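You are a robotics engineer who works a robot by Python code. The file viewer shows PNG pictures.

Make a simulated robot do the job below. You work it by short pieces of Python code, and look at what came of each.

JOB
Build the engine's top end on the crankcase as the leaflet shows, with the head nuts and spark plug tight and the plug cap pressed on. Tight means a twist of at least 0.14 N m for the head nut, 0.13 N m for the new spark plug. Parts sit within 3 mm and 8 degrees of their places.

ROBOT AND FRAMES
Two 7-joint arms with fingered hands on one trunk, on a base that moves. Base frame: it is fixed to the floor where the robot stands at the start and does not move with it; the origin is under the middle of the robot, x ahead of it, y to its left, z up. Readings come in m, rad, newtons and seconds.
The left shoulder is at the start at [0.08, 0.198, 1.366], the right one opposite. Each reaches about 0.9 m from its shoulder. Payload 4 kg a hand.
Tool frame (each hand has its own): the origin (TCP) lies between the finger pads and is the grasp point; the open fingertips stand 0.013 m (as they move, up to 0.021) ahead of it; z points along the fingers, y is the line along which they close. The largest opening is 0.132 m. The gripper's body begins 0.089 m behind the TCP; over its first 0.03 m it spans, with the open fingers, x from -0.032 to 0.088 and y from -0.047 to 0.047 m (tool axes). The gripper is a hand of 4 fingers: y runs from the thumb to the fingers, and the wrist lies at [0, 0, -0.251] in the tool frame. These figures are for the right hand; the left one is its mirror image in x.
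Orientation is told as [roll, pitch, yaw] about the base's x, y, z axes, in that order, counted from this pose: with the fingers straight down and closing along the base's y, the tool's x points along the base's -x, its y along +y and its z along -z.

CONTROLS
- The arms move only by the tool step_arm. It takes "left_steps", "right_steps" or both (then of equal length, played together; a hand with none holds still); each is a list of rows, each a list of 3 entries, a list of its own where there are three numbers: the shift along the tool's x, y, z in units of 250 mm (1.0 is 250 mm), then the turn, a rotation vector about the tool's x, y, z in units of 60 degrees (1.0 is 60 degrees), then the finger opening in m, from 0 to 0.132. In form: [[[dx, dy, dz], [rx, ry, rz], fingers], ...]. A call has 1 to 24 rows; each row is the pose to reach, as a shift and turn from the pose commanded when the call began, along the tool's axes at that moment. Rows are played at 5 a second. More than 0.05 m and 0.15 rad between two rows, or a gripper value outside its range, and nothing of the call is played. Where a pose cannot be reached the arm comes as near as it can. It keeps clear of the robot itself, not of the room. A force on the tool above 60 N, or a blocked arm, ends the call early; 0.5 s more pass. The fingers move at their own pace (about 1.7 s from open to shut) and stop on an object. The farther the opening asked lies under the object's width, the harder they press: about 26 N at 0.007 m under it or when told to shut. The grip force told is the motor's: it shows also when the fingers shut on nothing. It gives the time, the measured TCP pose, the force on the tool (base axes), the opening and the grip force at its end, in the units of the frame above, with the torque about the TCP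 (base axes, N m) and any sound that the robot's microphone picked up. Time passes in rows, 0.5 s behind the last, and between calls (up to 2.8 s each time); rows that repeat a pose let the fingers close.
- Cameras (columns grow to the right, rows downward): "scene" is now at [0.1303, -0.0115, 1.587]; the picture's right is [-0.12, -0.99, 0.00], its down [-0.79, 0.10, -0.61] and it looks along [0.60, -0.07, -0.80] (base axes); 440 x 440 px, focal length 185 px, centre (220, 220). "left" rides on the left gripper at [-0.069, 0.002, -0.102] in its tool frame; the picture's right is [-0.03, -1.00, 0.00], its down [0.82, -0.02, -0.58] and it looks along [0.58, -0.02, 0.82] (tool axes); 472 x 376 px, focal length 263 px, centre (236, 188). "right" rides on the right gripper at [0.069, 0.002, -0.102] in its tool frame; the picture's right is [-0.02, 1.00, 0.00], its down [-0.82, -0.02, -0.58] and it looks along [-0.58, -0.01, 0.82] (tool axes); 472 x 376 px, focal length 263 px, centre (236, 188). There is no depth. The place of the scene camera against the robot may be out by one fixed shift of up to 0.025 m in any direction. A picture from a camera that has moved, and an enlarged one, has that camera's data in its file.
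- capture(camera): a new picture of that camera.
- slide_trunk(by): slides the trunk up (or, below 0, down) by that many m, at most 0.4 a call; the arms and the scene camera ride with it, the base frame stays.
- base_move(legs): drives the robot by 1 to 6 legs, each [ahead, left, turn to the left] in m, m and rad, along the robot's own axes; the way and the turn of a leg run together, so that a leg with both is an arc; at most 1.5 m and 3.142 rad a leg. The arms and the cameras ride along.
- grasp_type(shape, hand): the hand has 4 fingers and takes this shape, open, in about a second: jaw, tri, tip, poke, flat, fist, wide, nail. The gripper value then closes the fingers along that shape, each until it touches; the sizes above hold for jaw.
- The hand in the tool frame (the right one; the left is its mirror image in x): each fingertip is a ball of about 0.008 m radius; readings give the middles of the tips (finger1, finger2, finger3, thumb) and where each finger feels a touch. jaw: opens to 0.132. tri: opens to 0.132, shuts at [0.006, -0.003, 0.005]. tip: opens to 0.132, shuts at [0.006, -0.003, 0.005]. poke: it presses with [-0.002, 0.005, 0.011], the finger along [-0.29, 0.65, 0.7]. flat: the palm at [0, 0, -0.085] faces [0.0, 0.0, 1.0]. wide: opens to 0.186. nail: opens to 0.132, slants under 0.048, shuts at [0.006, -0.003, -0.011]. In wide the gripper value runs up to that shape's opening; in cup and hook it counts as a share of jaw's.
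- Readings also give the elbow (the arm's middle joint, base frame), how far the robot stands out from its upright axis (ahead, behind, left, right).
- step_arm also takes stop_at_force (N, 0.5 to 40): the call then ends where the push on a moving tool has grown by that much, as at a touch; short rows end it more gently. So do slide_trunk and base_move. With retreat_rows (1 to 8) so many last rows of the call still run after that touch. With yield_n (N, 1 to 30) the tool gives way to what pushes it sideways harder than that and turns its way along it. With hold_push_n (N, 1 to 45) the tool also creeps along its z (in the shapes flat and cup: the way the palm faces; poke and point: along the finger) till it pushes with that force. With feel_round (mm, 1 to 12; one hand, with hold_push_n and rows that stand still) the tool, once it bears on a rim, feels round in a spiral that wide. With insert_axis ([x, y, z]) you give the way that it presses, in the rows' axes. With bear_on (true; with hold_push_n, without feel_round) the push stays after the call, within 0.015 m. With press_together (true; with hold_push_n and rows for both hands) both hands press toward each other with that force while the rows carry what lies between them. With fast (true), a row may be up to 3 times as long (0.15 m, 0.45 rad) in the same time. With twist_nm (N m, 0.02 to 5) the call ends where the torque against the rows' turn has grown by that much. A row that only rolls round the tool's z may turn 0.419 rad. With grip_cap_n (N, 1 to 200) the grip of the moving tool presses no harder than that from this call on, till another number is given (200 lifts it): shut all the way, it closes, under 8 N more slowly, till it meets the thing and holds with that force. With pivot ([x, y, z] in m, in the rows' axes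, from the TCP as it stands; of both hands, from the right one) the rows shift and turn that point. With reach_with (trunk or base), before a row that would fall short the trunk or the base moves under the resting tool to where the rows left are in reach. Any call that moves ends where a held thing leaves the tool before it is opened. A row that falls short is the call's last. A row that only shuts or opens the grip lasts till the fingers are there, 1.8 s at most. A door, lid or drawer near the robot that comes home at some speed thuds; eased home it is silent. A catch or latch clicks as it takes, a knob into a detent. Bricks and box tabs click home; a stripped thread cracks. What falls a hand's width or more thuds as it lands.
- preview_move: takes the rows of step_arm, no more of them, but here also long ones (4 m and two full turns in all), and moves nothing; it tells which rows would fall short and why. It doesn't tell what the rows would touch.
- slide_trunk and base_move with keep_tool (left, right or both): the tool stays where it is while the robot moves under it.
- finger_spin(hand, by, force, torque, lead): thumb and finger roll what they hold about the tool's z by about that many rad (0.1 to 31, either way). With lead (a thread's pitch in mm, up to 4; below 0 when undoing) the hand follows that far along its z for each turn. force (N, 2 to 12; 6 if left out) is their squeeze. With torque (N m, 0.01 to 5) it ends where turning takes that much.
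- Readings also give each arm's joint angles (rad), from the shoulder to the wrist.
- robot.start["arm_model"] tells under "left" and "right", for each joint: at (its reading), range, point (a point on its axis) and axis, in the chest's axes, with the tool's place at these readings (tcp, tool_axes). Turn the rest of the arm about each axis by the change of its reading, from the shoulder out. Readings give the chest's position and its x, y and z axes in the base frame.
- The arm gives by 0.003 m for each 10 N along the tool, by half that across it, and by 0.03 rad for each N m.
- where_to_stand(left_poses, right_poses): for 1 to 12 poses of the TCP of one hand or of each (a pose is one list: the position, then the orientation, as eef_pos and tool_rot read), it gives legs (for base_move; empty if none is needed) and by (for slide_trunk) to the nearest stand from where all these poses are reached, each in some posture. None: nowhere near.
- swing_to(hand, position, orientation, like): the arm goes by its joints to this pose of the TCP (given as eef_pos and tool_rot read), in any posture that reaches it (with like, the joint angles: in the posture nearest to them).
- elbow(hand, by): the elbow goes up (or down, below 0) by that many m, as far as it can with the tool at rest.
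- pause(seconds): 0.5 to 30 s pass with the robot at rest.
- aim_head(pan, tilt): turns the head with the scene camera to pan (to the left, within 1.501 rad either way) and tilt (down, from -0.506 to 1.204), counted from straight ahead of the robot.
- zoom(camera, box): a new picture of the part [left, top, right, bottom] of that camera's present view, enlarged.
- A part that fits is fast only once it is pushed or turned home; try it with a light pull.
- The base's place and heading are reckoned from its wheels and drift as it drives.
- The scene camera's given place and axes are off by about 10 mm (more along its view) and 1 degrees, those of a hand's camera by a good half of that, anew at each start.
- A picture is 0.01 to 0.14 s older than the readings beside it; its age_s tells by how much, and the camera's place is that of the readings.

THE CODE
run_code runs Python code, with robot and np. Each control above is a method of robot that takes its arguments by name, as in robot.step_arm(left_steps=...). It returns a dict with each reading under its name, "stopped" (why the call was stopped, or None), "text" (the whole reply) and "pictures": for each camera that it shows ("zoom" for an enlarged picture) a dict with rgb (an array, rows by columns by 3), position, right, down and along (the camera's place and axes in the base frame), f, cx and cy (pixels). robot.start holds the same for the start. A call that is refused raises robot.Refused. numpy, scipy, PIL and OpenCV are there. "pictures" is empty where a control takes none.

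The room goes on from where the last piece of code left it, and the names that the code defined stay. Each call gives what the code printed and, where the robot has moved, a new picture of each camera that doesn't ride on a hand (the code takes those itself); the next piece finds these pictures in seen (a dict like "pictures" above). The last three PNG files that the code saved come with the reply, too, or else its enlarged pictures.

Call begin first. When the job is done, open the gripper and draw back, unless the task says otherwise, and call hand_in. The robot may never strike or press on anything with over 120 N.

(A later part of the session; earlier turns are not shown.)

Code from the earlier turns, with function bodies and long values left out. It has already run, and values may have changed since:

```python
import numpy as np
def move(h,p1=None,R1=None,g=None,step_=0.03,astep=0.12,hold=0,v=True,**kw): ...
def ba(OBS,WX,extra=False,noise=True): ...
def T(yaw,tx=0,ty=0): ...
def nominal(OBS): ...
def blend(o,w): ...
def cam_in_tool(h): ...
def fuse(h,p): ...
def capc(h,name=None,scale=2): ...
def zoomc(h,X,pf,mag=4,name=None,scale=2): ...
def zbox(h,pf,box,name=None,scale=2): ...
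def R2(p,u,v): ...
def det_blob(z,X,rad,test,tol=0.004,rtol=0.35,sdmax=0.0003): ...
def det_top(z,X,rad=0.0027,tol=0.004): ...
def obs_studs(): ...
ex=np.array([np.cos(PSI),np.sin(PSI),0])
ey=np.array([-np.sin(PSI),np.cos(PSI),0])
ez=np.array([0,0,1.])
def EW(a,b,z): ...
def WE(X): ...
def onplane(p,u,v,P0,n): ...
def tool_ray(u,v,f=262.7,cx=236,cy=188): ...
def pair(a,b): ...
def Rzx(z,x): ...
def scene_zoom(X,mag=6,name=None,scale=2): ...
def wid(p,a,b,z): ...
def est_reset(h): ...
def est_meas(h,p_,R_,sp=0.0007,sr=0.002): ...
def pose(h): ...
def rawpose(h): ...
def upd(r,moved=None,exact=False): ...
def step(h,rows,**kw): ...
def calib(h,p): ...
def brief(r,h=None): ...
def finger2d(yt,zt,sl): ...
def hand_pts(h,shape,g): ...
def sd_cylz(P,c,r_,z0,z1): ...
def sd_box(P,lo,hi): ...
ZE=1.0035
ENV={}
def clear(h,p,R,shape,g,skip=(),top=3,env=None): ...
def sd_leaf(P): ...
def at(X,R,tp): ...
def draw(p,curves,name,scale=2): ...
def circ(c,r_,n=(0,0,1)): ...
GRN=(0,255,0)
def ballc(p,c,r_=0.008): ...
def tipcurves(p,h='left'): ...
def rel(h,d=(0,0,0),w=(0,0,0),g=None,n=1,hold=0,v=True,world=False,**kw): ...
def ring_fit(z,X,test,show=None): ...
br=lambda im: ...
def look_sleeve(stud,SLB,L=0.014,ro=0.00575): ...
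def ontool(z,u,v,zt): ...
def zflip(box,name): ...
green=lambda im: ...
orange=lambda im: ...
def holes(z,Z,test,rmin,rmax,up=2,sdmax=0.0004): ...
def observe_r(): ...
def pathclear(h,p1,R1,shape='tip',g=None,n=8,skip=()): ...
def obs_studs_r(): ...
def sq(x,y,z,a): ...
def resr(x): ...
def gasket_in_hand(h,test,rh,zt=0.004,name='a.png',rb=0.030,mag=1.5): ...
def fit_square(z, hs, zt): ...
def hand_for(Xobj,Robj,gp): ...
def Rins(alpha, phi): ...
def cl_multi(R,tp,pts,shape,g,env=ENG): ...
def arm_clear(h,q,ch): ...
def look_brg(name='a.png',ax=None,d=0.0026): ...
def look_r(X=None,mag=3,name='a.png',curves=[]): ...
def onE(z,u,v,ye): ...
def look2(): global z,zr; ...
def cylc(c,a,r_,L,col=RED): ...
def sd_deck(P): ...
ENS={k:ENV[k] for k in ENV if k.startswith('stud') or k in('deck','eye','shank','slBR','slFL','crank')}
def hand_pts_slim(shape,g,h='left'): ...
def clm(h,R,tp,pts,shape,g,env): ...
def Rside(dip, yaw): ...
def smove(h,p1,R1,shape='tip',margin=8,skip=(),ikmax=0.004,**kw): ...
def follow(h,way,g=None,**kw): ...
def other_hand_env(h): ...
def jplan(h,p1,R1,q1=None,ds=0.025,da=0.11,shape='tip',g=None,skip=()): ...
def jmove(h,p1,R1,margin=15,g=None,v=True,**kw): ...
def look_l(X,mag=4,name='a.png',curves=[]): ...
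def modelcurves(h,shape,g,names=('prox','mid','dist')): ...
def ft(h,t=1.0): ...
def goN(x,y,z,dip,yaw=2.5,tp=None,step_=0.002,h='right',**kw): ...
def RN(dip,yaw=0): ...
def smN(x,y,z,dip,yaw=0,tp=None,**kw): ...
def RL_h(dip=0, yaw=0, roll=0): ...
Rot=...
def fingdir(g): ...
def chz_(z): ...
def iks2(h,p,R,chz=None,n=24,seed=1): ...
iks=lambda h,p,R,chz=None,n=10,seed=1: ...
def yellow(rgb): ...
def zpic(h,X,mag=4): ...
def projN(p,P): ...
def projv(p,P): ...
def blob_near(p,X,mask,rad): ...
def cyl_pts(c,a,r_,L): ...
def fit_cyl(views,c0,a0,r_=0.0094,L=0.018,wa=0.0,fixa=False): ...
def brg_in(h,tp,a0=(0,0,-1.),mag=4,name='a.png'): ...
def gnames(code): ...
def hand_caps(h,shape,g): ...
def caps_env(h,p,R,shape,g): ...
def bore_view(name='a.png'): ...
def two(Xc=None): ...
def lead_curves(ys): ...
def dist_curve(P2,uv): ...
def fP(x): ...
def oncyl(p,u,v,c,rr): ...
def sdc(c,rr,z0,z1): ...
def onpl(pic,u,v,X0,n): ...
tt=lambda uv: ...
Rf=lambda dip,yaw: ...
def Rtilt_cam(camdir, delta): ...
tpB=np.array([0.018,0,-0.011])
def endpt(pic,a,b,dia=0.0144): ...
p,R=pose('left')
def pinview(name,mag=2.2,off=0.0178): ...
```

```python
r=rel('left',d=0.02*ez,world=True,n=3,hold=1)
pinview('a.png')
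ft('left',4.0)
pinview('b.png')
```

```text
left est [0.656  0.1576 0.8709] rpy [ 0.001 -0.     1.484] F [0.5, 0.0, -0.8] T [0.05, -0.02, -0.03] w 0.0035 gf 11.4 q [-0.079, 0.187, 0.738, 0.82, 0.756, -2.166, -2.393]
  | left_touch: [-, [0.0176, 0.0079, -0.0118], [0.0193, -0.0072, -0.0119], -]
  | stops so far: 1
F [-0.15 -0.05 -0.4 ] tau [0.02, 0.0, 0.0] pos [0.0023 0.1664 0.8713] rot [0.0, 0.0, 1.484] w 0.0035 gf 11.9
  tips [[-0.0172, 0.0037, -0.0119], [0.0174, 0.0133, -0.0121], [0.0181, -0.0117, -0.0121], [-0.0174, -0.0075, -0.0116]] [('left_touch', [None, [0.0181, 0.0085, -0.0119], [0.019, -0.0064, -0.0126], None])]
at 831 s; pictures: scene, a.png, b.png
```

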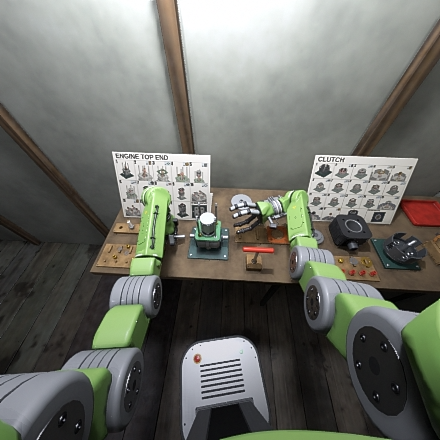

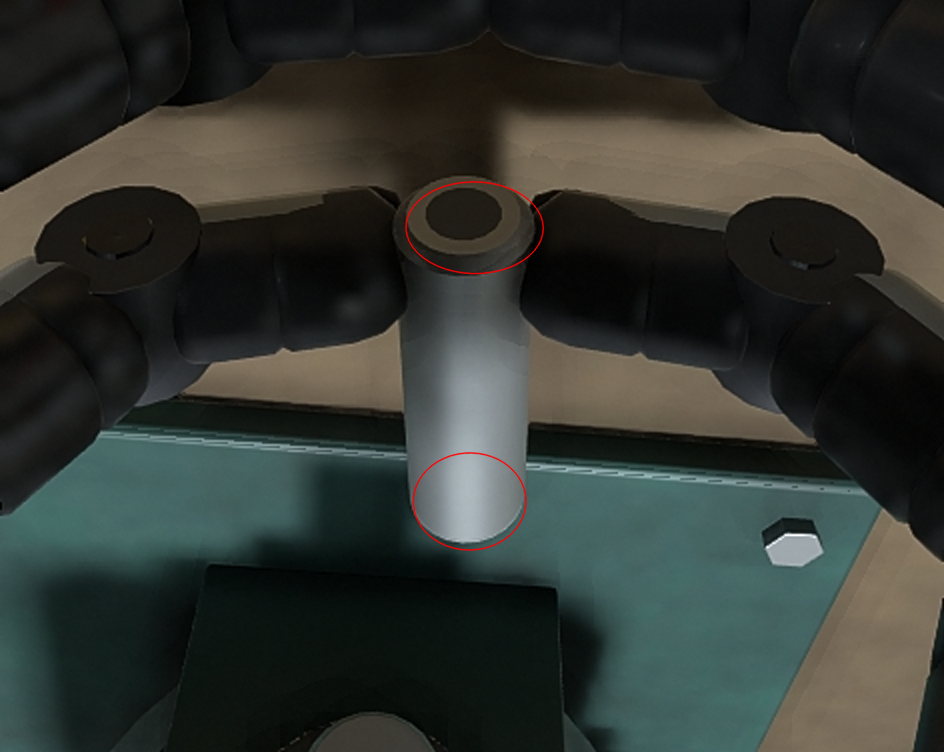

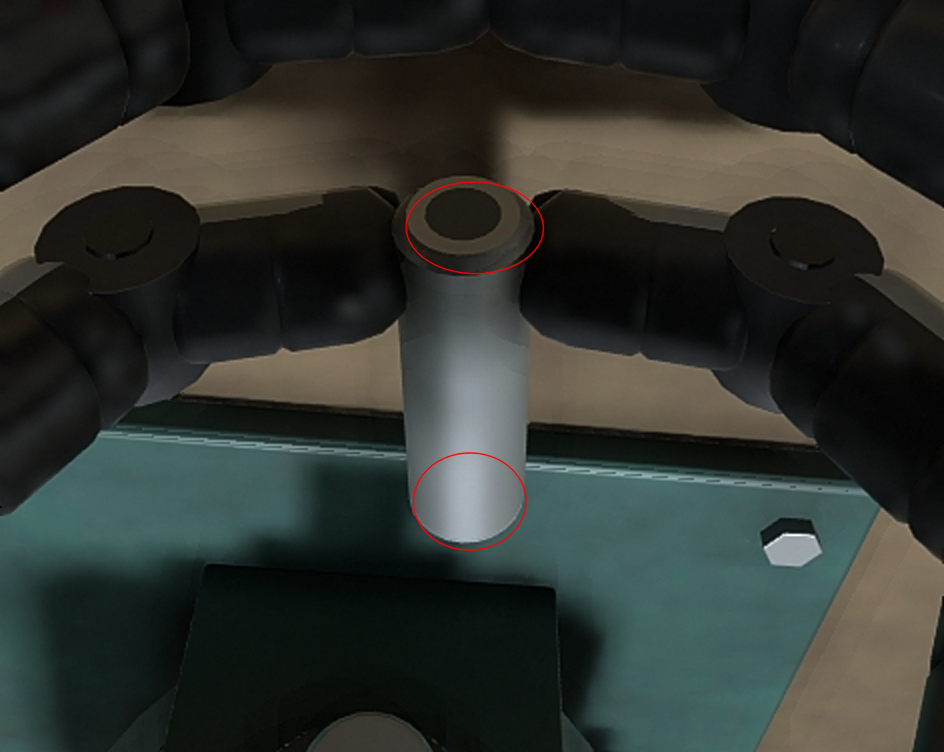

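```python
tpP=np.array([0.018,0.0008,-0.0118])
RI=Rzx(-ez,-ey)@Rot.from_rotvec([0,0,np.radians(0.6)]).as_matrix()
r=smove('left',at(EW(0,0.15,ZE),RI,tpP),RI,shape='nail',step_=0.02)
r=smove('left',at(EW(0,0.08,ZE),RI,tpP),RI,shape='nail',step_=0.015,hold=1)
def pin3():
    p,R=pose('left'); X=p+R@(tpP+[0.0178,0,0]); print('pinch',np.round(WE(p+R@tpP),4))
    z=zpic('left',EW(0,0.04,ZE),3.2); draw(z,cylc(X,R[:,0],0.0072,0.0465)+[(circ(EW(0,0.0275,ZE),0.0078,ey),GRN)],'a.png')
    zr=zpic('right',EW(0,0.03,ZE),10); draw(zr,[],'b.png')
    scene_zoom(EW(0,0.05,ZE),12,'c.png')
pin3()
```

```text
left est [0.6566 0.1598 0.9916] rpy [-0.001 -0.     1.372] F [-0.2, 0.3, 0.6] T [0.02, 0.02, 0.0] w 0.0035 gf 12.3 q [-0.072, 0.155, 1.107, 0.705, 1.04, -2.571, -2.222]
  | left_touch: [-, [0.0188, 0.0077, -0.0117], [0.0189, -0.0066, -0.0119], -]
  | stops so far: 1
left est [0.6424 0.0909 0.9917] rpy [-0.    -0.001  1.37 ] F [-0.1, -0.3, -0.3] T [0.02, 0.06, 0.02] w 0.0035 gf 12.1 q [-0.218, 0.127, 1.155, 0.674, 1.025, -2.555, -2.098]
  | left_touch: [-, [0.0182, 0.0078, -0.0118], [0.0194, -0.0078, -0.0113], -]
  | stops so far: 1
pinch [-0.0007  0.0803  1.0035]
at 834 s; pictures: scene, a.png, b.png, c.png
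```

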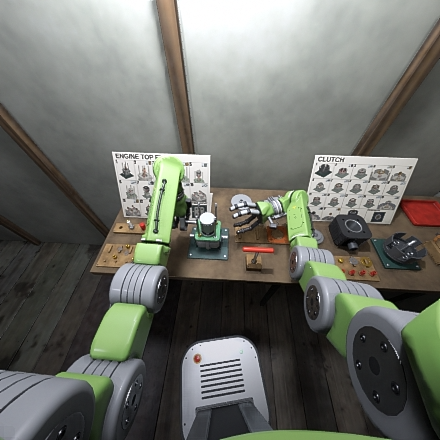

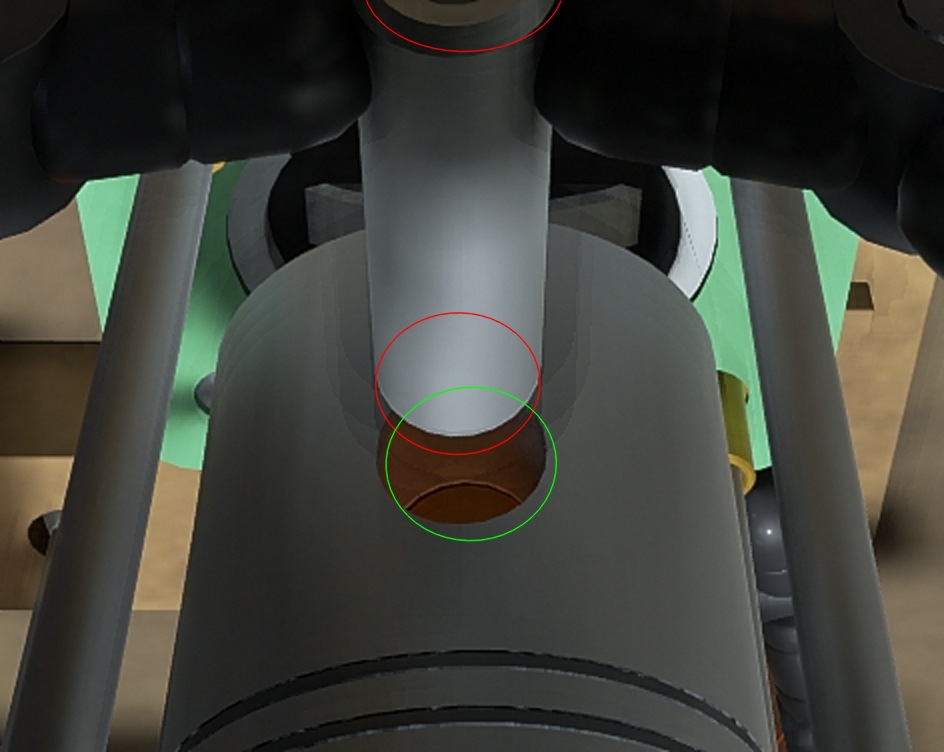

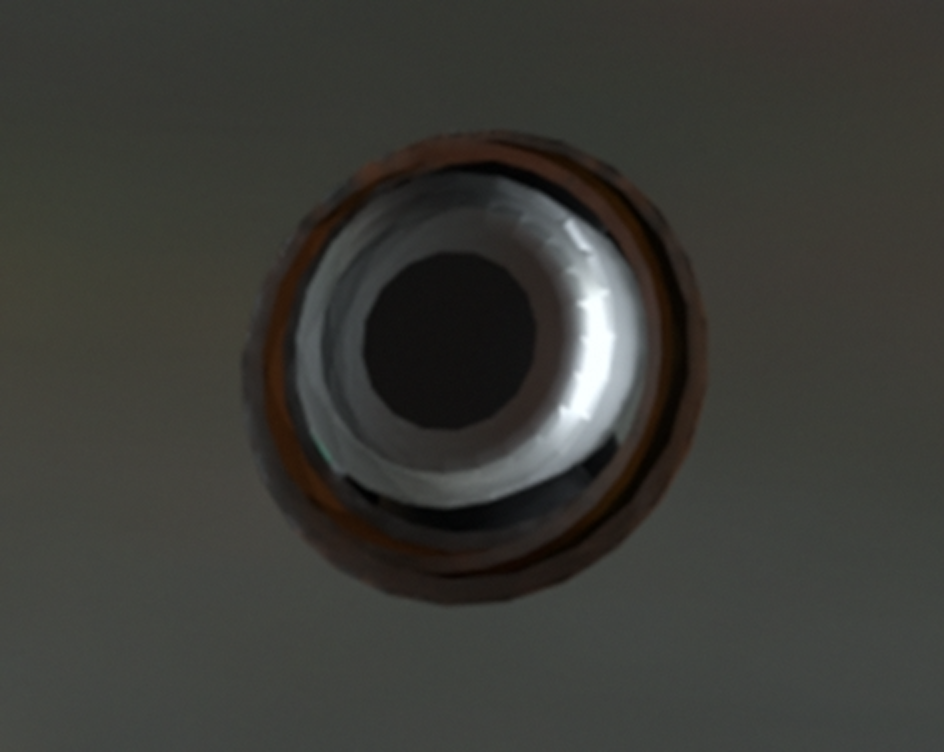

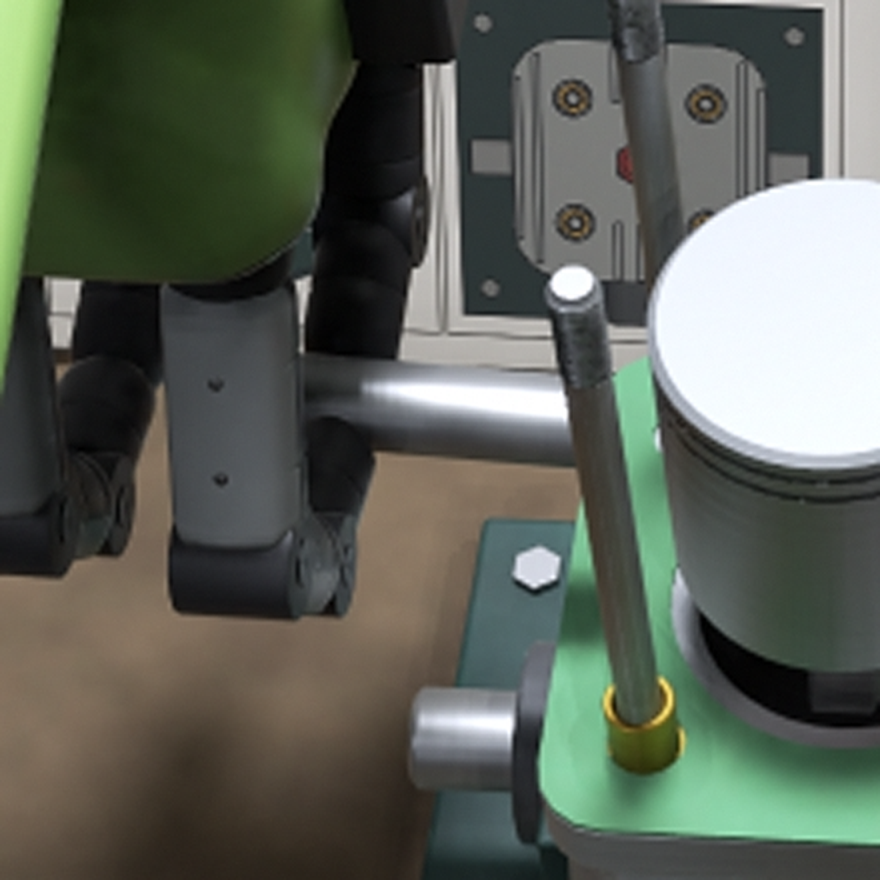

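```python
zr=zpic('right',EW(0,0.03,ZE),10)
oy=lambda pic,u,v,y: WE(onpl(pic,u/2,v/2,EW(0,y,ZE),ey))
print('near',oy(zr,476,367,-0.028),'far',oy(zr,472,348,0.028),'nose',oy(zr,450,341,0.037),WE(np.array(zr['position'])))
tpNose=tpP+np.array([0.043,0,0.0022])
p,R=pose('left'); Xn=p+R@tpNose
sgn=1 if (Rot.from_rotvec(0.05*ex).as_matrix()@R[:,0])[2]>0 else -1
RI=Rot.from_rotvec(sgn*np.radians(3.0)*ex).as_matrix()@R
r=move('left',at(Xn+0.0010*ez+0.0003*ex-0.005*ey,RI,tpNose),RI,step_=0.003,astep=0.02,hold=1)
pin3()
```

```text
near [-0.0003 -0.028   1.0037] far [-0.0012  0.028   1.0034] nose [-0.0015  0.037   1.0024] [-0.0001 -0.2207  1.0037]
left est [0.6414 0.0853 0.9899] rpy [-0.     0.05   1.368] F [0.1, -0.5, -1.0] T [0.04, -0.03, -0.01] w 0.0035 gf 12.1 q [-0.204, 0.131, 1.152, 0.665, 1.065, -2.534, -2.11]
  | left_touch: [-, [0.0185, 0.0089, -0.0119], [0.0186, -0.0067, -0.0124], -]
  | stops so far: 1
pinch [-0.0007  0.0752  1.0026]
at 835 s; pictures: scene, a.png, b.png, c.png
```

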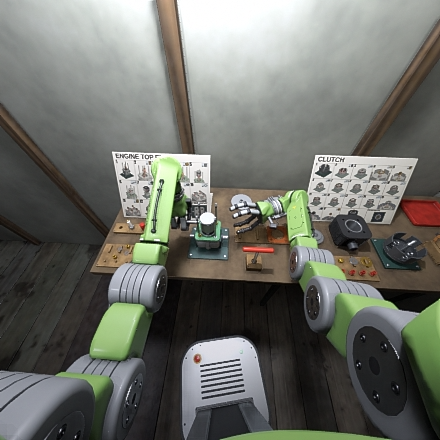

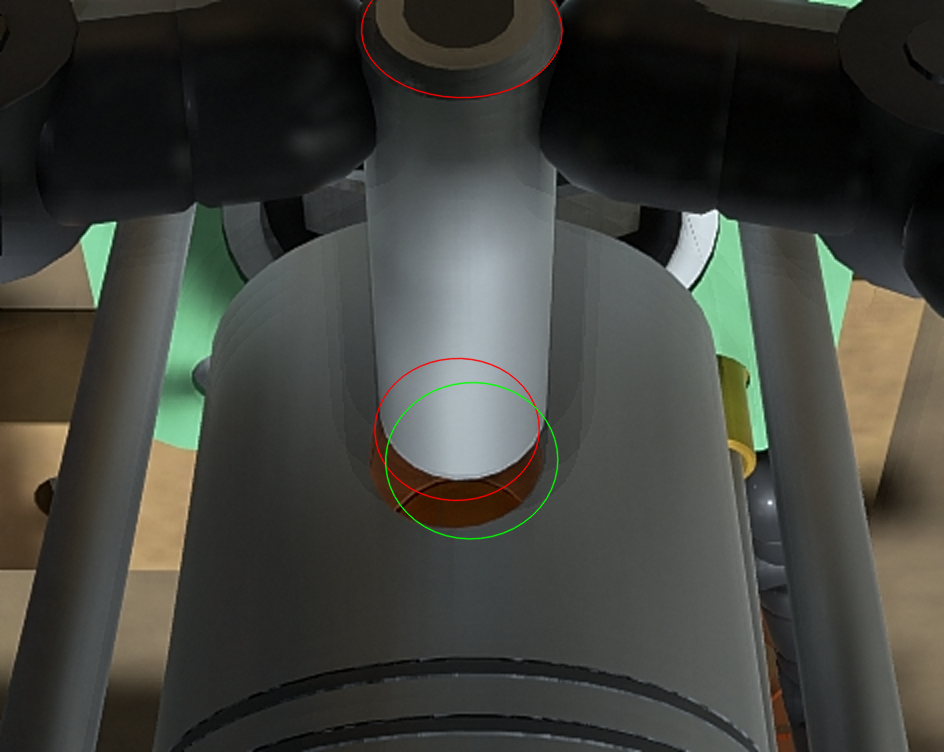

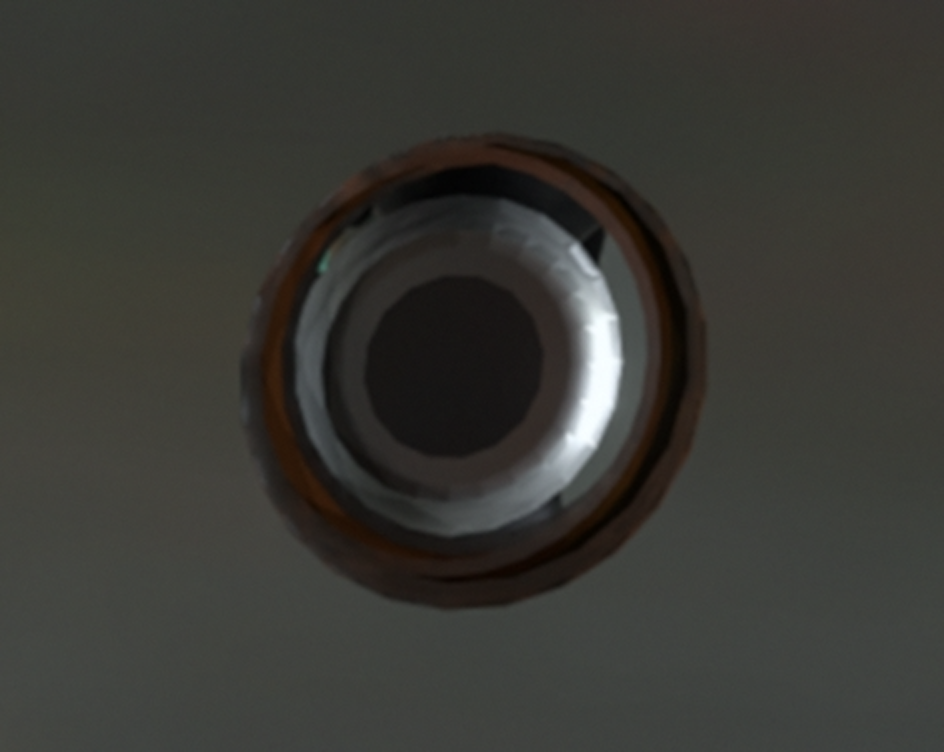

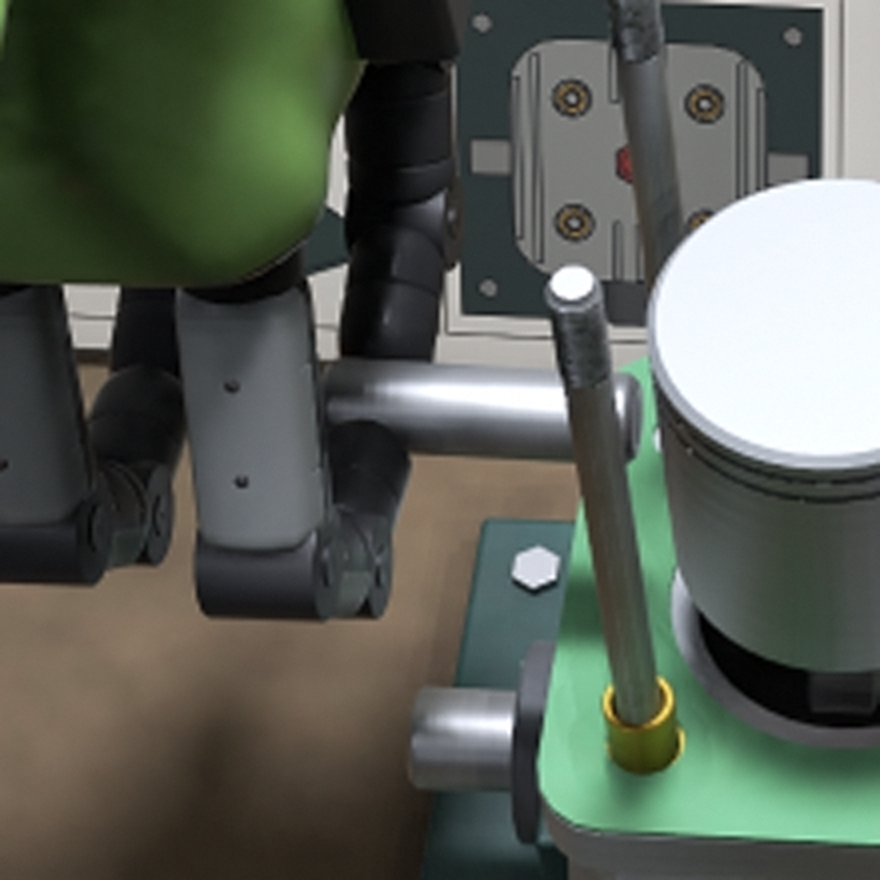

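```python
r=rel('left',d=0.0006*ez-0.0005*ex,world=True,n=1,hold=1)
r=rel('left',d=-0.012*ey,world=True,n=8,hold=1,stop_at_force=4)
ft('left',0.5)
pin3()
```

```text
left est [0.641  0.0854 0.9906] rpy [-0.     0.049  1.368] F [-0.2, -0.5, -0.9] T [0.0, -0.01, -0.05] w 0.0035 gf 11.6 q [-0.202, 0.127, 1.155, 0.667, 1.066, -2.536, -2.108]
  | left_touch: [-, [0.0183, 0.0083, -0.0118], [0.0196, -0.007, -0.0121], -]
  | stops so far: 1
left est [0.6387 0.0735 0.9906] rpy [0.    0.049 1.367] F [-0.5, -0.4, 0.1] T [0.0, -0.03, 0.02] w 0.0035 gf 12.2 q [-0.229, 0.129, 1.159, 0.66, 1.061, -2.531, -2.089]
  | left_touch: [-, [0.0178, 0.0082, -0.0118], [0.0193, -0.007, -0.0122], -]
  | stops so far: 1
F [-0.17 -0.06 -0.04] tau [0.04, 0.03, -0.01] pos [-0.0005  0.0803  0.9902] rot [0.001, 0.047, 1.366] w 0.0035 gf 12.0
  tips [[-0.0172, 0.0037, -0.0119], [0.0174, 0.0133, -0.0121], [0.0181, -0.0117, -0.0121], [-0.0174, -0.0075, -0.0116]] [('left_touch', [None, [0.0183, 0.0089, -0.0117], [0.0188, -0.007, -0.0115], None])]
pinch [-0.0013  0.063   1.0031]
at 838 s; pictures: scene, a.png, b.png, c.png
```

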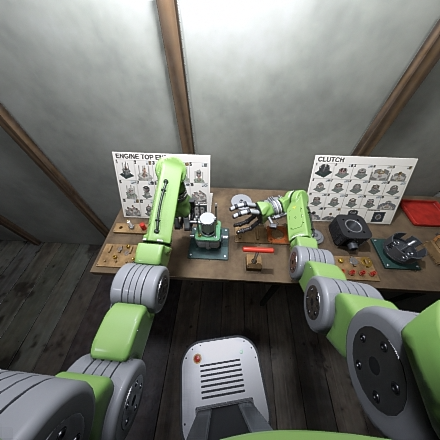

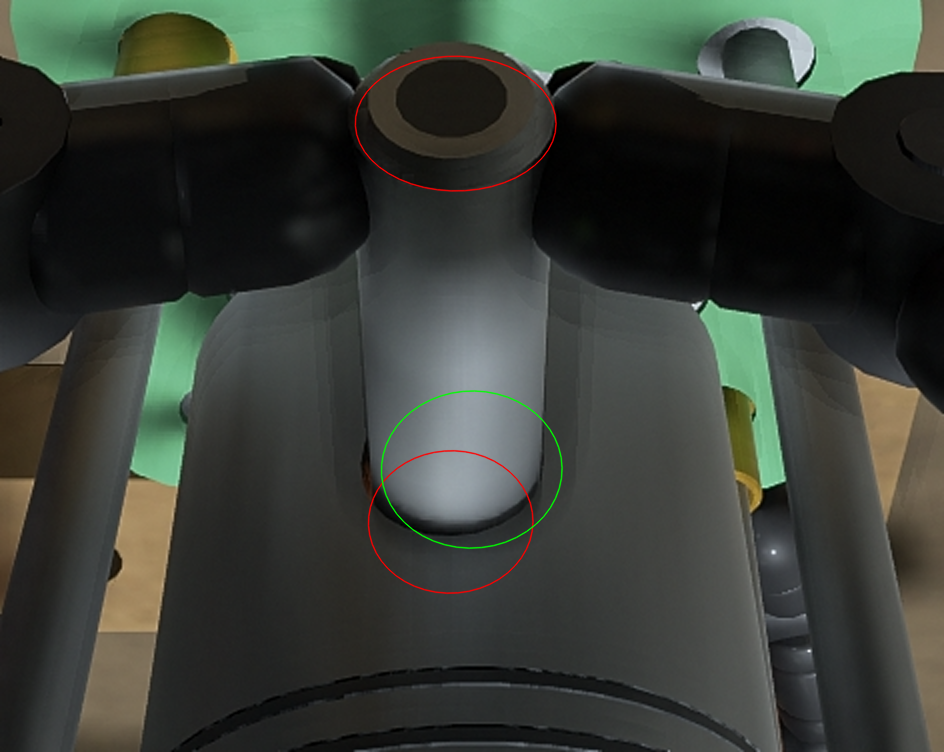

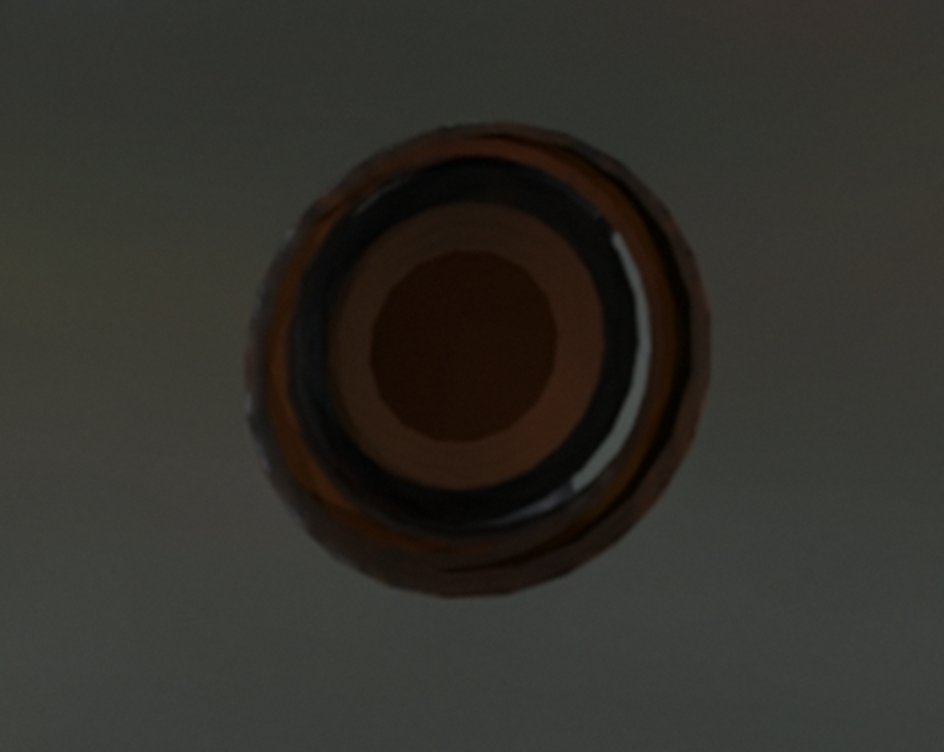

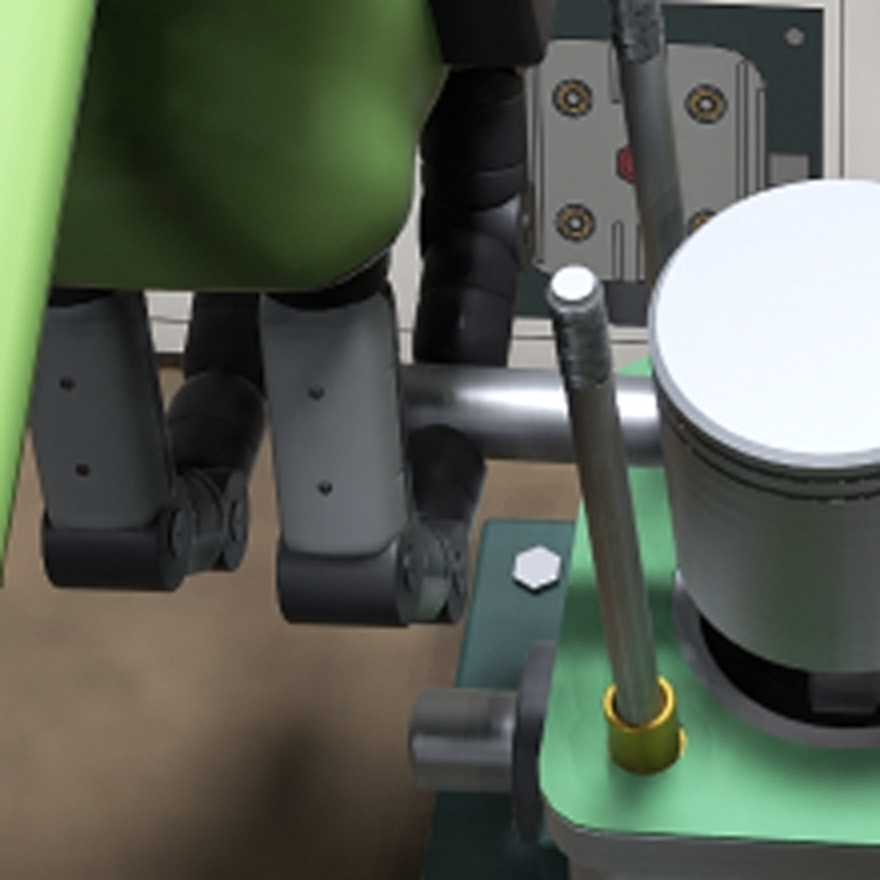

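```python
r=rel('left',d=0.0002*ez+0.0003*ex-0.018*ey,world=True,n=12,hold=1,stop_at_force=4)
ft('left',0.5)
pin3()
```

```text
left est [0.6358 0.0555 0.9906] rpy [0.001 0.048 1.367] F [-0.2, 0.1, -0.6] T [0.0, 0.03, -0.01] w 0.0035 gf 11.9 q [-0.265, 0.138, 1.155, 0.649, 1.051, -2.517, -2.063]
  | left_touch: [-, [0.0179, 0.008, -0.012], [0.0177, -0.0067, -0.0113], -]
  | stops so far: 1
F [ 0.1  -0.2  -0.71] tau [0.02, -0.02, -0.03] pos [0.0012 0.0618 0.9903] rot [0.001, 0.047, 1.366] w 0.0035 gf 12.4
  tips [[-0.0172, 0.0037, -0.0119], [0.0174, 0.0133, -0.0121], [0.0181, -0.0117, -0.0121], [-0.0174, -0.0075, -0.0116]] [('left_touch', [None, [0.0187, 0.0086, -0.0123], [0.0172, -0.007, -0.0127], None])]
pinch [-0.0005  0.0448  1.0032]
at 842 s; pictures: scene, a.png, b.png, c.png
```

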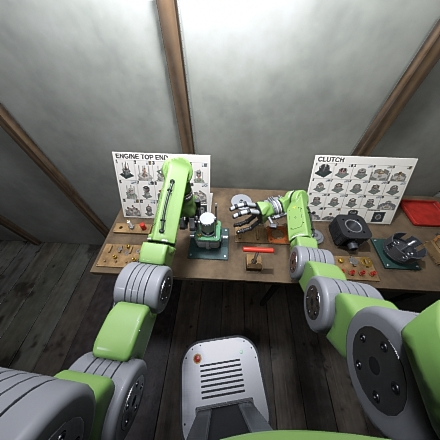

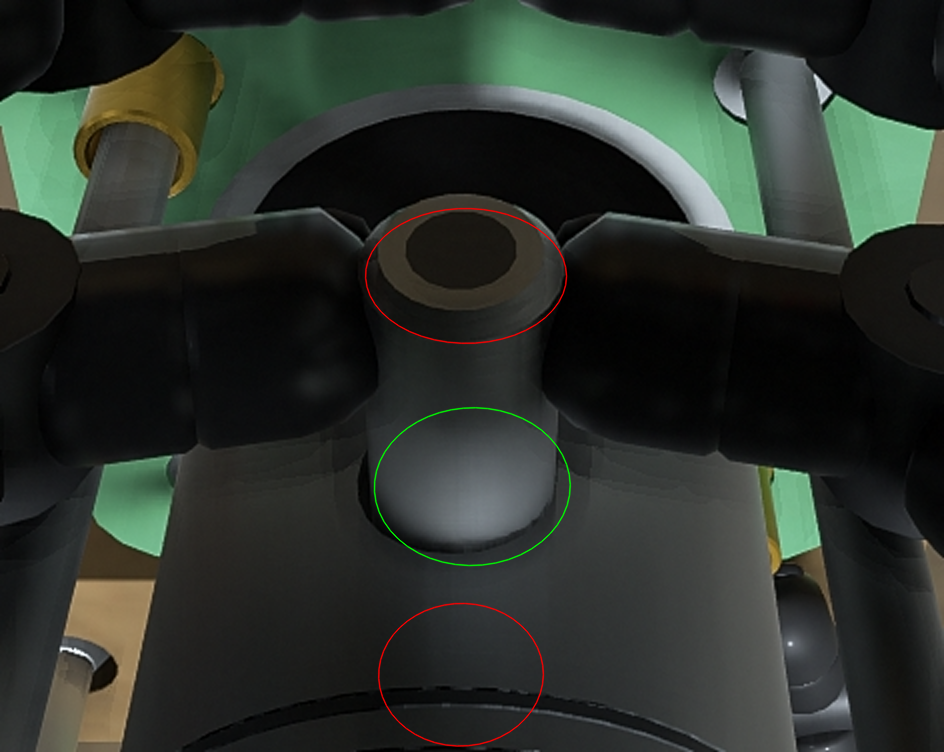

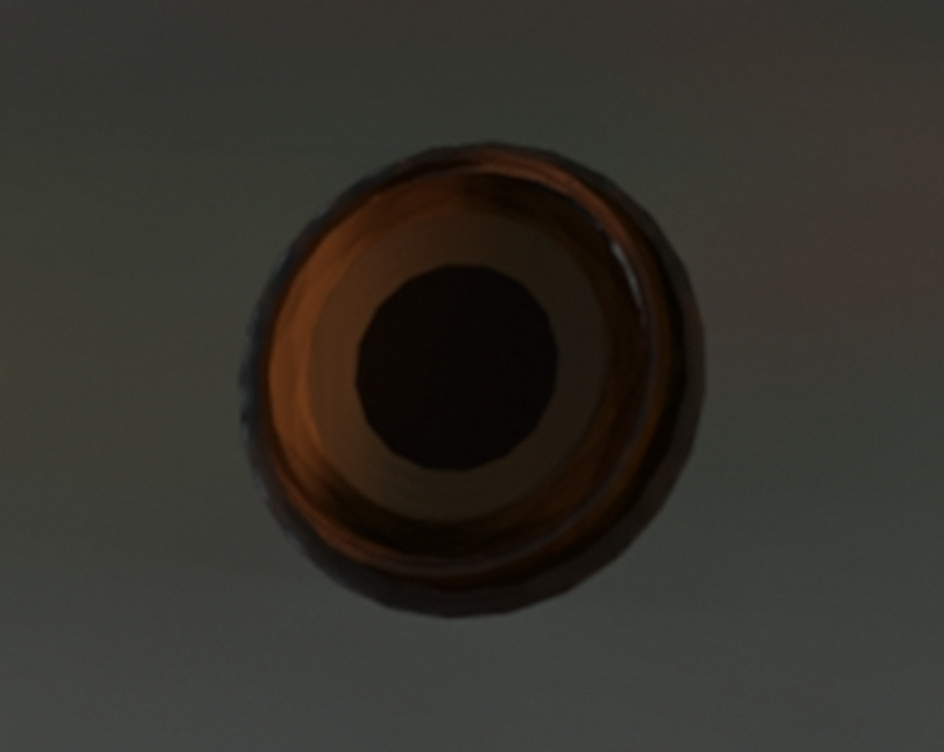

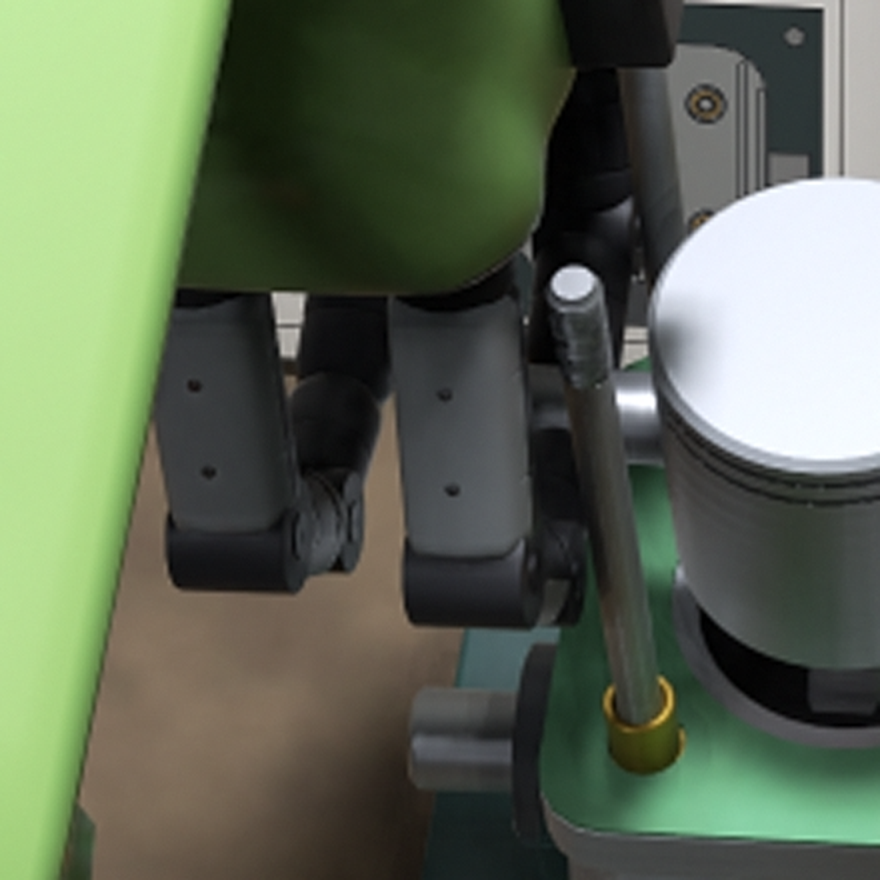

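```python
r=rel('left',g=0.03,n=3,hold=1)
r=rel('left',d=0.07*ey,world=True,n=5)
RK=RL_h(22,15,180); d=RK@np.array([0.29,0.65,0.7]); print(d@ex,d@ey,d@ez)
tpK=np.array([-0.0006,0.0003,0.006])
for y in [0.09,0.033]:
    P=at(EW(-0.0005,y,ZE),RK,tpK); print(iks('left',P,RK,n=6)[:2],clear('left',P,RK,'poke',0,top=4))
zr=zpic('right',EW(0,0.03,ZE),10); draw(zr,[],'b.png')
z=zpic('left',EW(0,0.04,ZE),3.2); draw(z,[],'a.png')
```

```text
left est [0.6361 0.0552 0.9905] rpy [0.001 0.048 1.366] F [1.0, 0.2, 0.0] T [0.0, 0.03, -0.01] w 0.0292 gf 0.1 q [-0.264, 0.138, 1.155, 0.649, 1.051, -2.517, -2.063]
  | left_mean force: [0.12, 0.09, 0.02]
  | right_mean force: [-0.05, 0.36, 0.02]
  | stops so far: 1
left est [0.6491 0.1241 0.9899] rpy [0.001 0.048 1.367] F [0.8, -0.4, -0.1] T [-0.01, 0.01, -0.02] w 0.0292 gf 0.0 q [-0.12, 0.129, 1.15, 0.668, 1.073, -2.545, -2.183]
  | stops so far: 1
-0.4317537561453448 -0.9000801940584471 0.006658702433229968
[(array([ 0.27,  0.03,  1.05,  0.51,  1.96, -2.19, -2.42]), (147, 'block', 3))] [(54.2, 'studFL', 'tdist'), (54.8, 'pist', 'tdist'), (56.4, 'deck', 'tdist'), (57.5, 'studBL', 'tdist')]
[(array([ 0.16, -0.08,  1.08,  0.63,  1.88, -2.06, -2.42]), (163, 'block', 3))] [(-2.1, 'pist', 'tdist'), (0.2, 'studFL', 'mid'), (16.2, 'studBL', 'mid'), (17.2, 'eye', 'tdist')]
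at 845 s; pictures: scene, b.png, a.png
```

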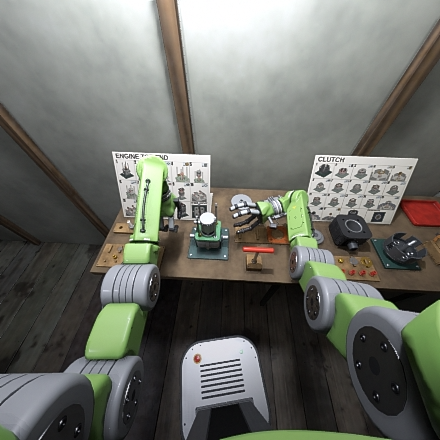

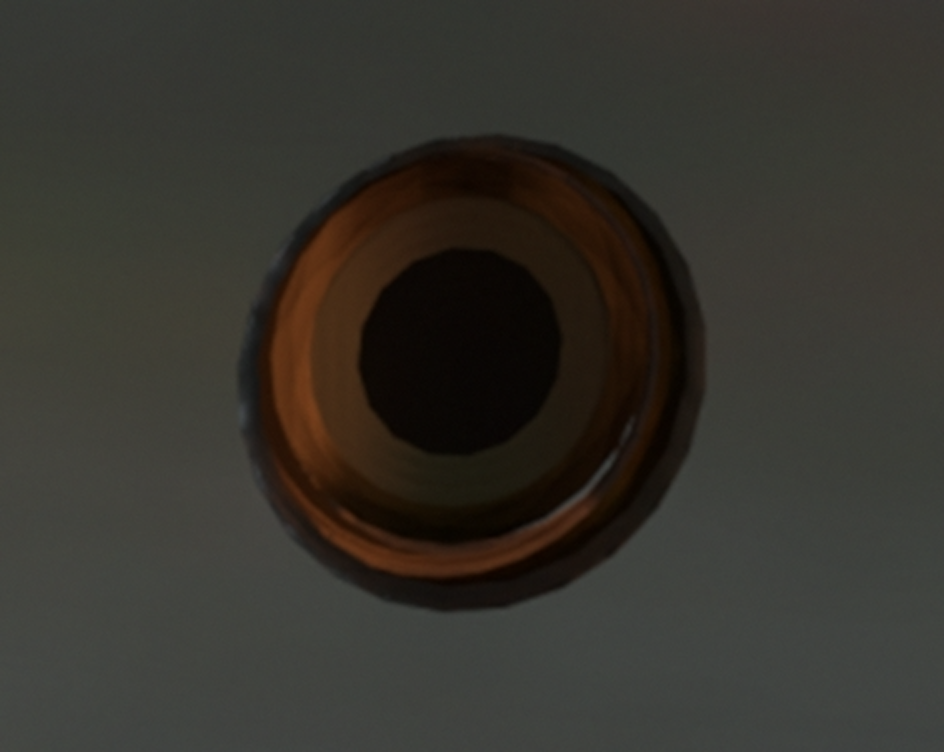

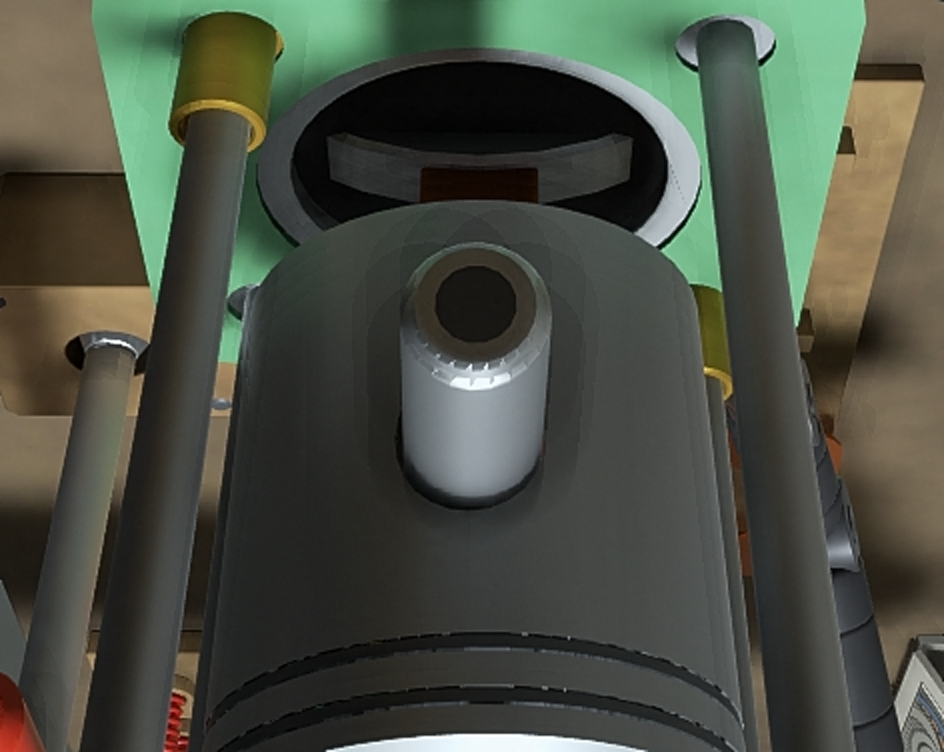

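```python
import inspect
print(list(ENV.keys()), list(ENS.keys()))
z=look_l(EW(0,0.04,ZE),3,'a.png')
z2=zpic('right',EW(0,0.03,ZE),4);draw(z2,[],'b.png')
scene_zoom(EW(0,0.0,0.98),3,'c.png')
print(pose('left'),pose('right'))
```

```text
['studFL', 'studBL', 'studBR', 'studFR', 'deck', 'crank', 'eye', 'shank', 'table', 'board', 'n1', 'n2', 'n3', 'n4', 'bigpeg', 'peg0', 'peg1', 'peg2', 'peg3', 'peg4', 'peg5', 'rail0', 'rail1', 'rail2', 'rail3', 'leaflet', 'wrench', 'block', 'slBR', 'slFL', 'gstand', 'pist'] ['studFL', 'studBL', 'studBR', 'studFR', 'deck', 'crank', 'eye', 'shank', 'slBR', 'slFL', 'wrench', 'pist']
(array([0.649 , 0.1242, 0.9899]), array([[-0.2025, -0.9792, -0.0107],
       [-0.9781,  0.2027, -0.0473],
       [ 0.0485,  0.0009, -0.9988]])) (array([ 0.6345, -0.1192,  0.9808]), array([[-0.9926, -0.024 , -0.1193],
       [-0.1217,  0.2064,  0.9709],
       [ 0.0013,  0.9782, -0.2078]]))
at 845 s; pictures: a.png, b.png, c.png
```

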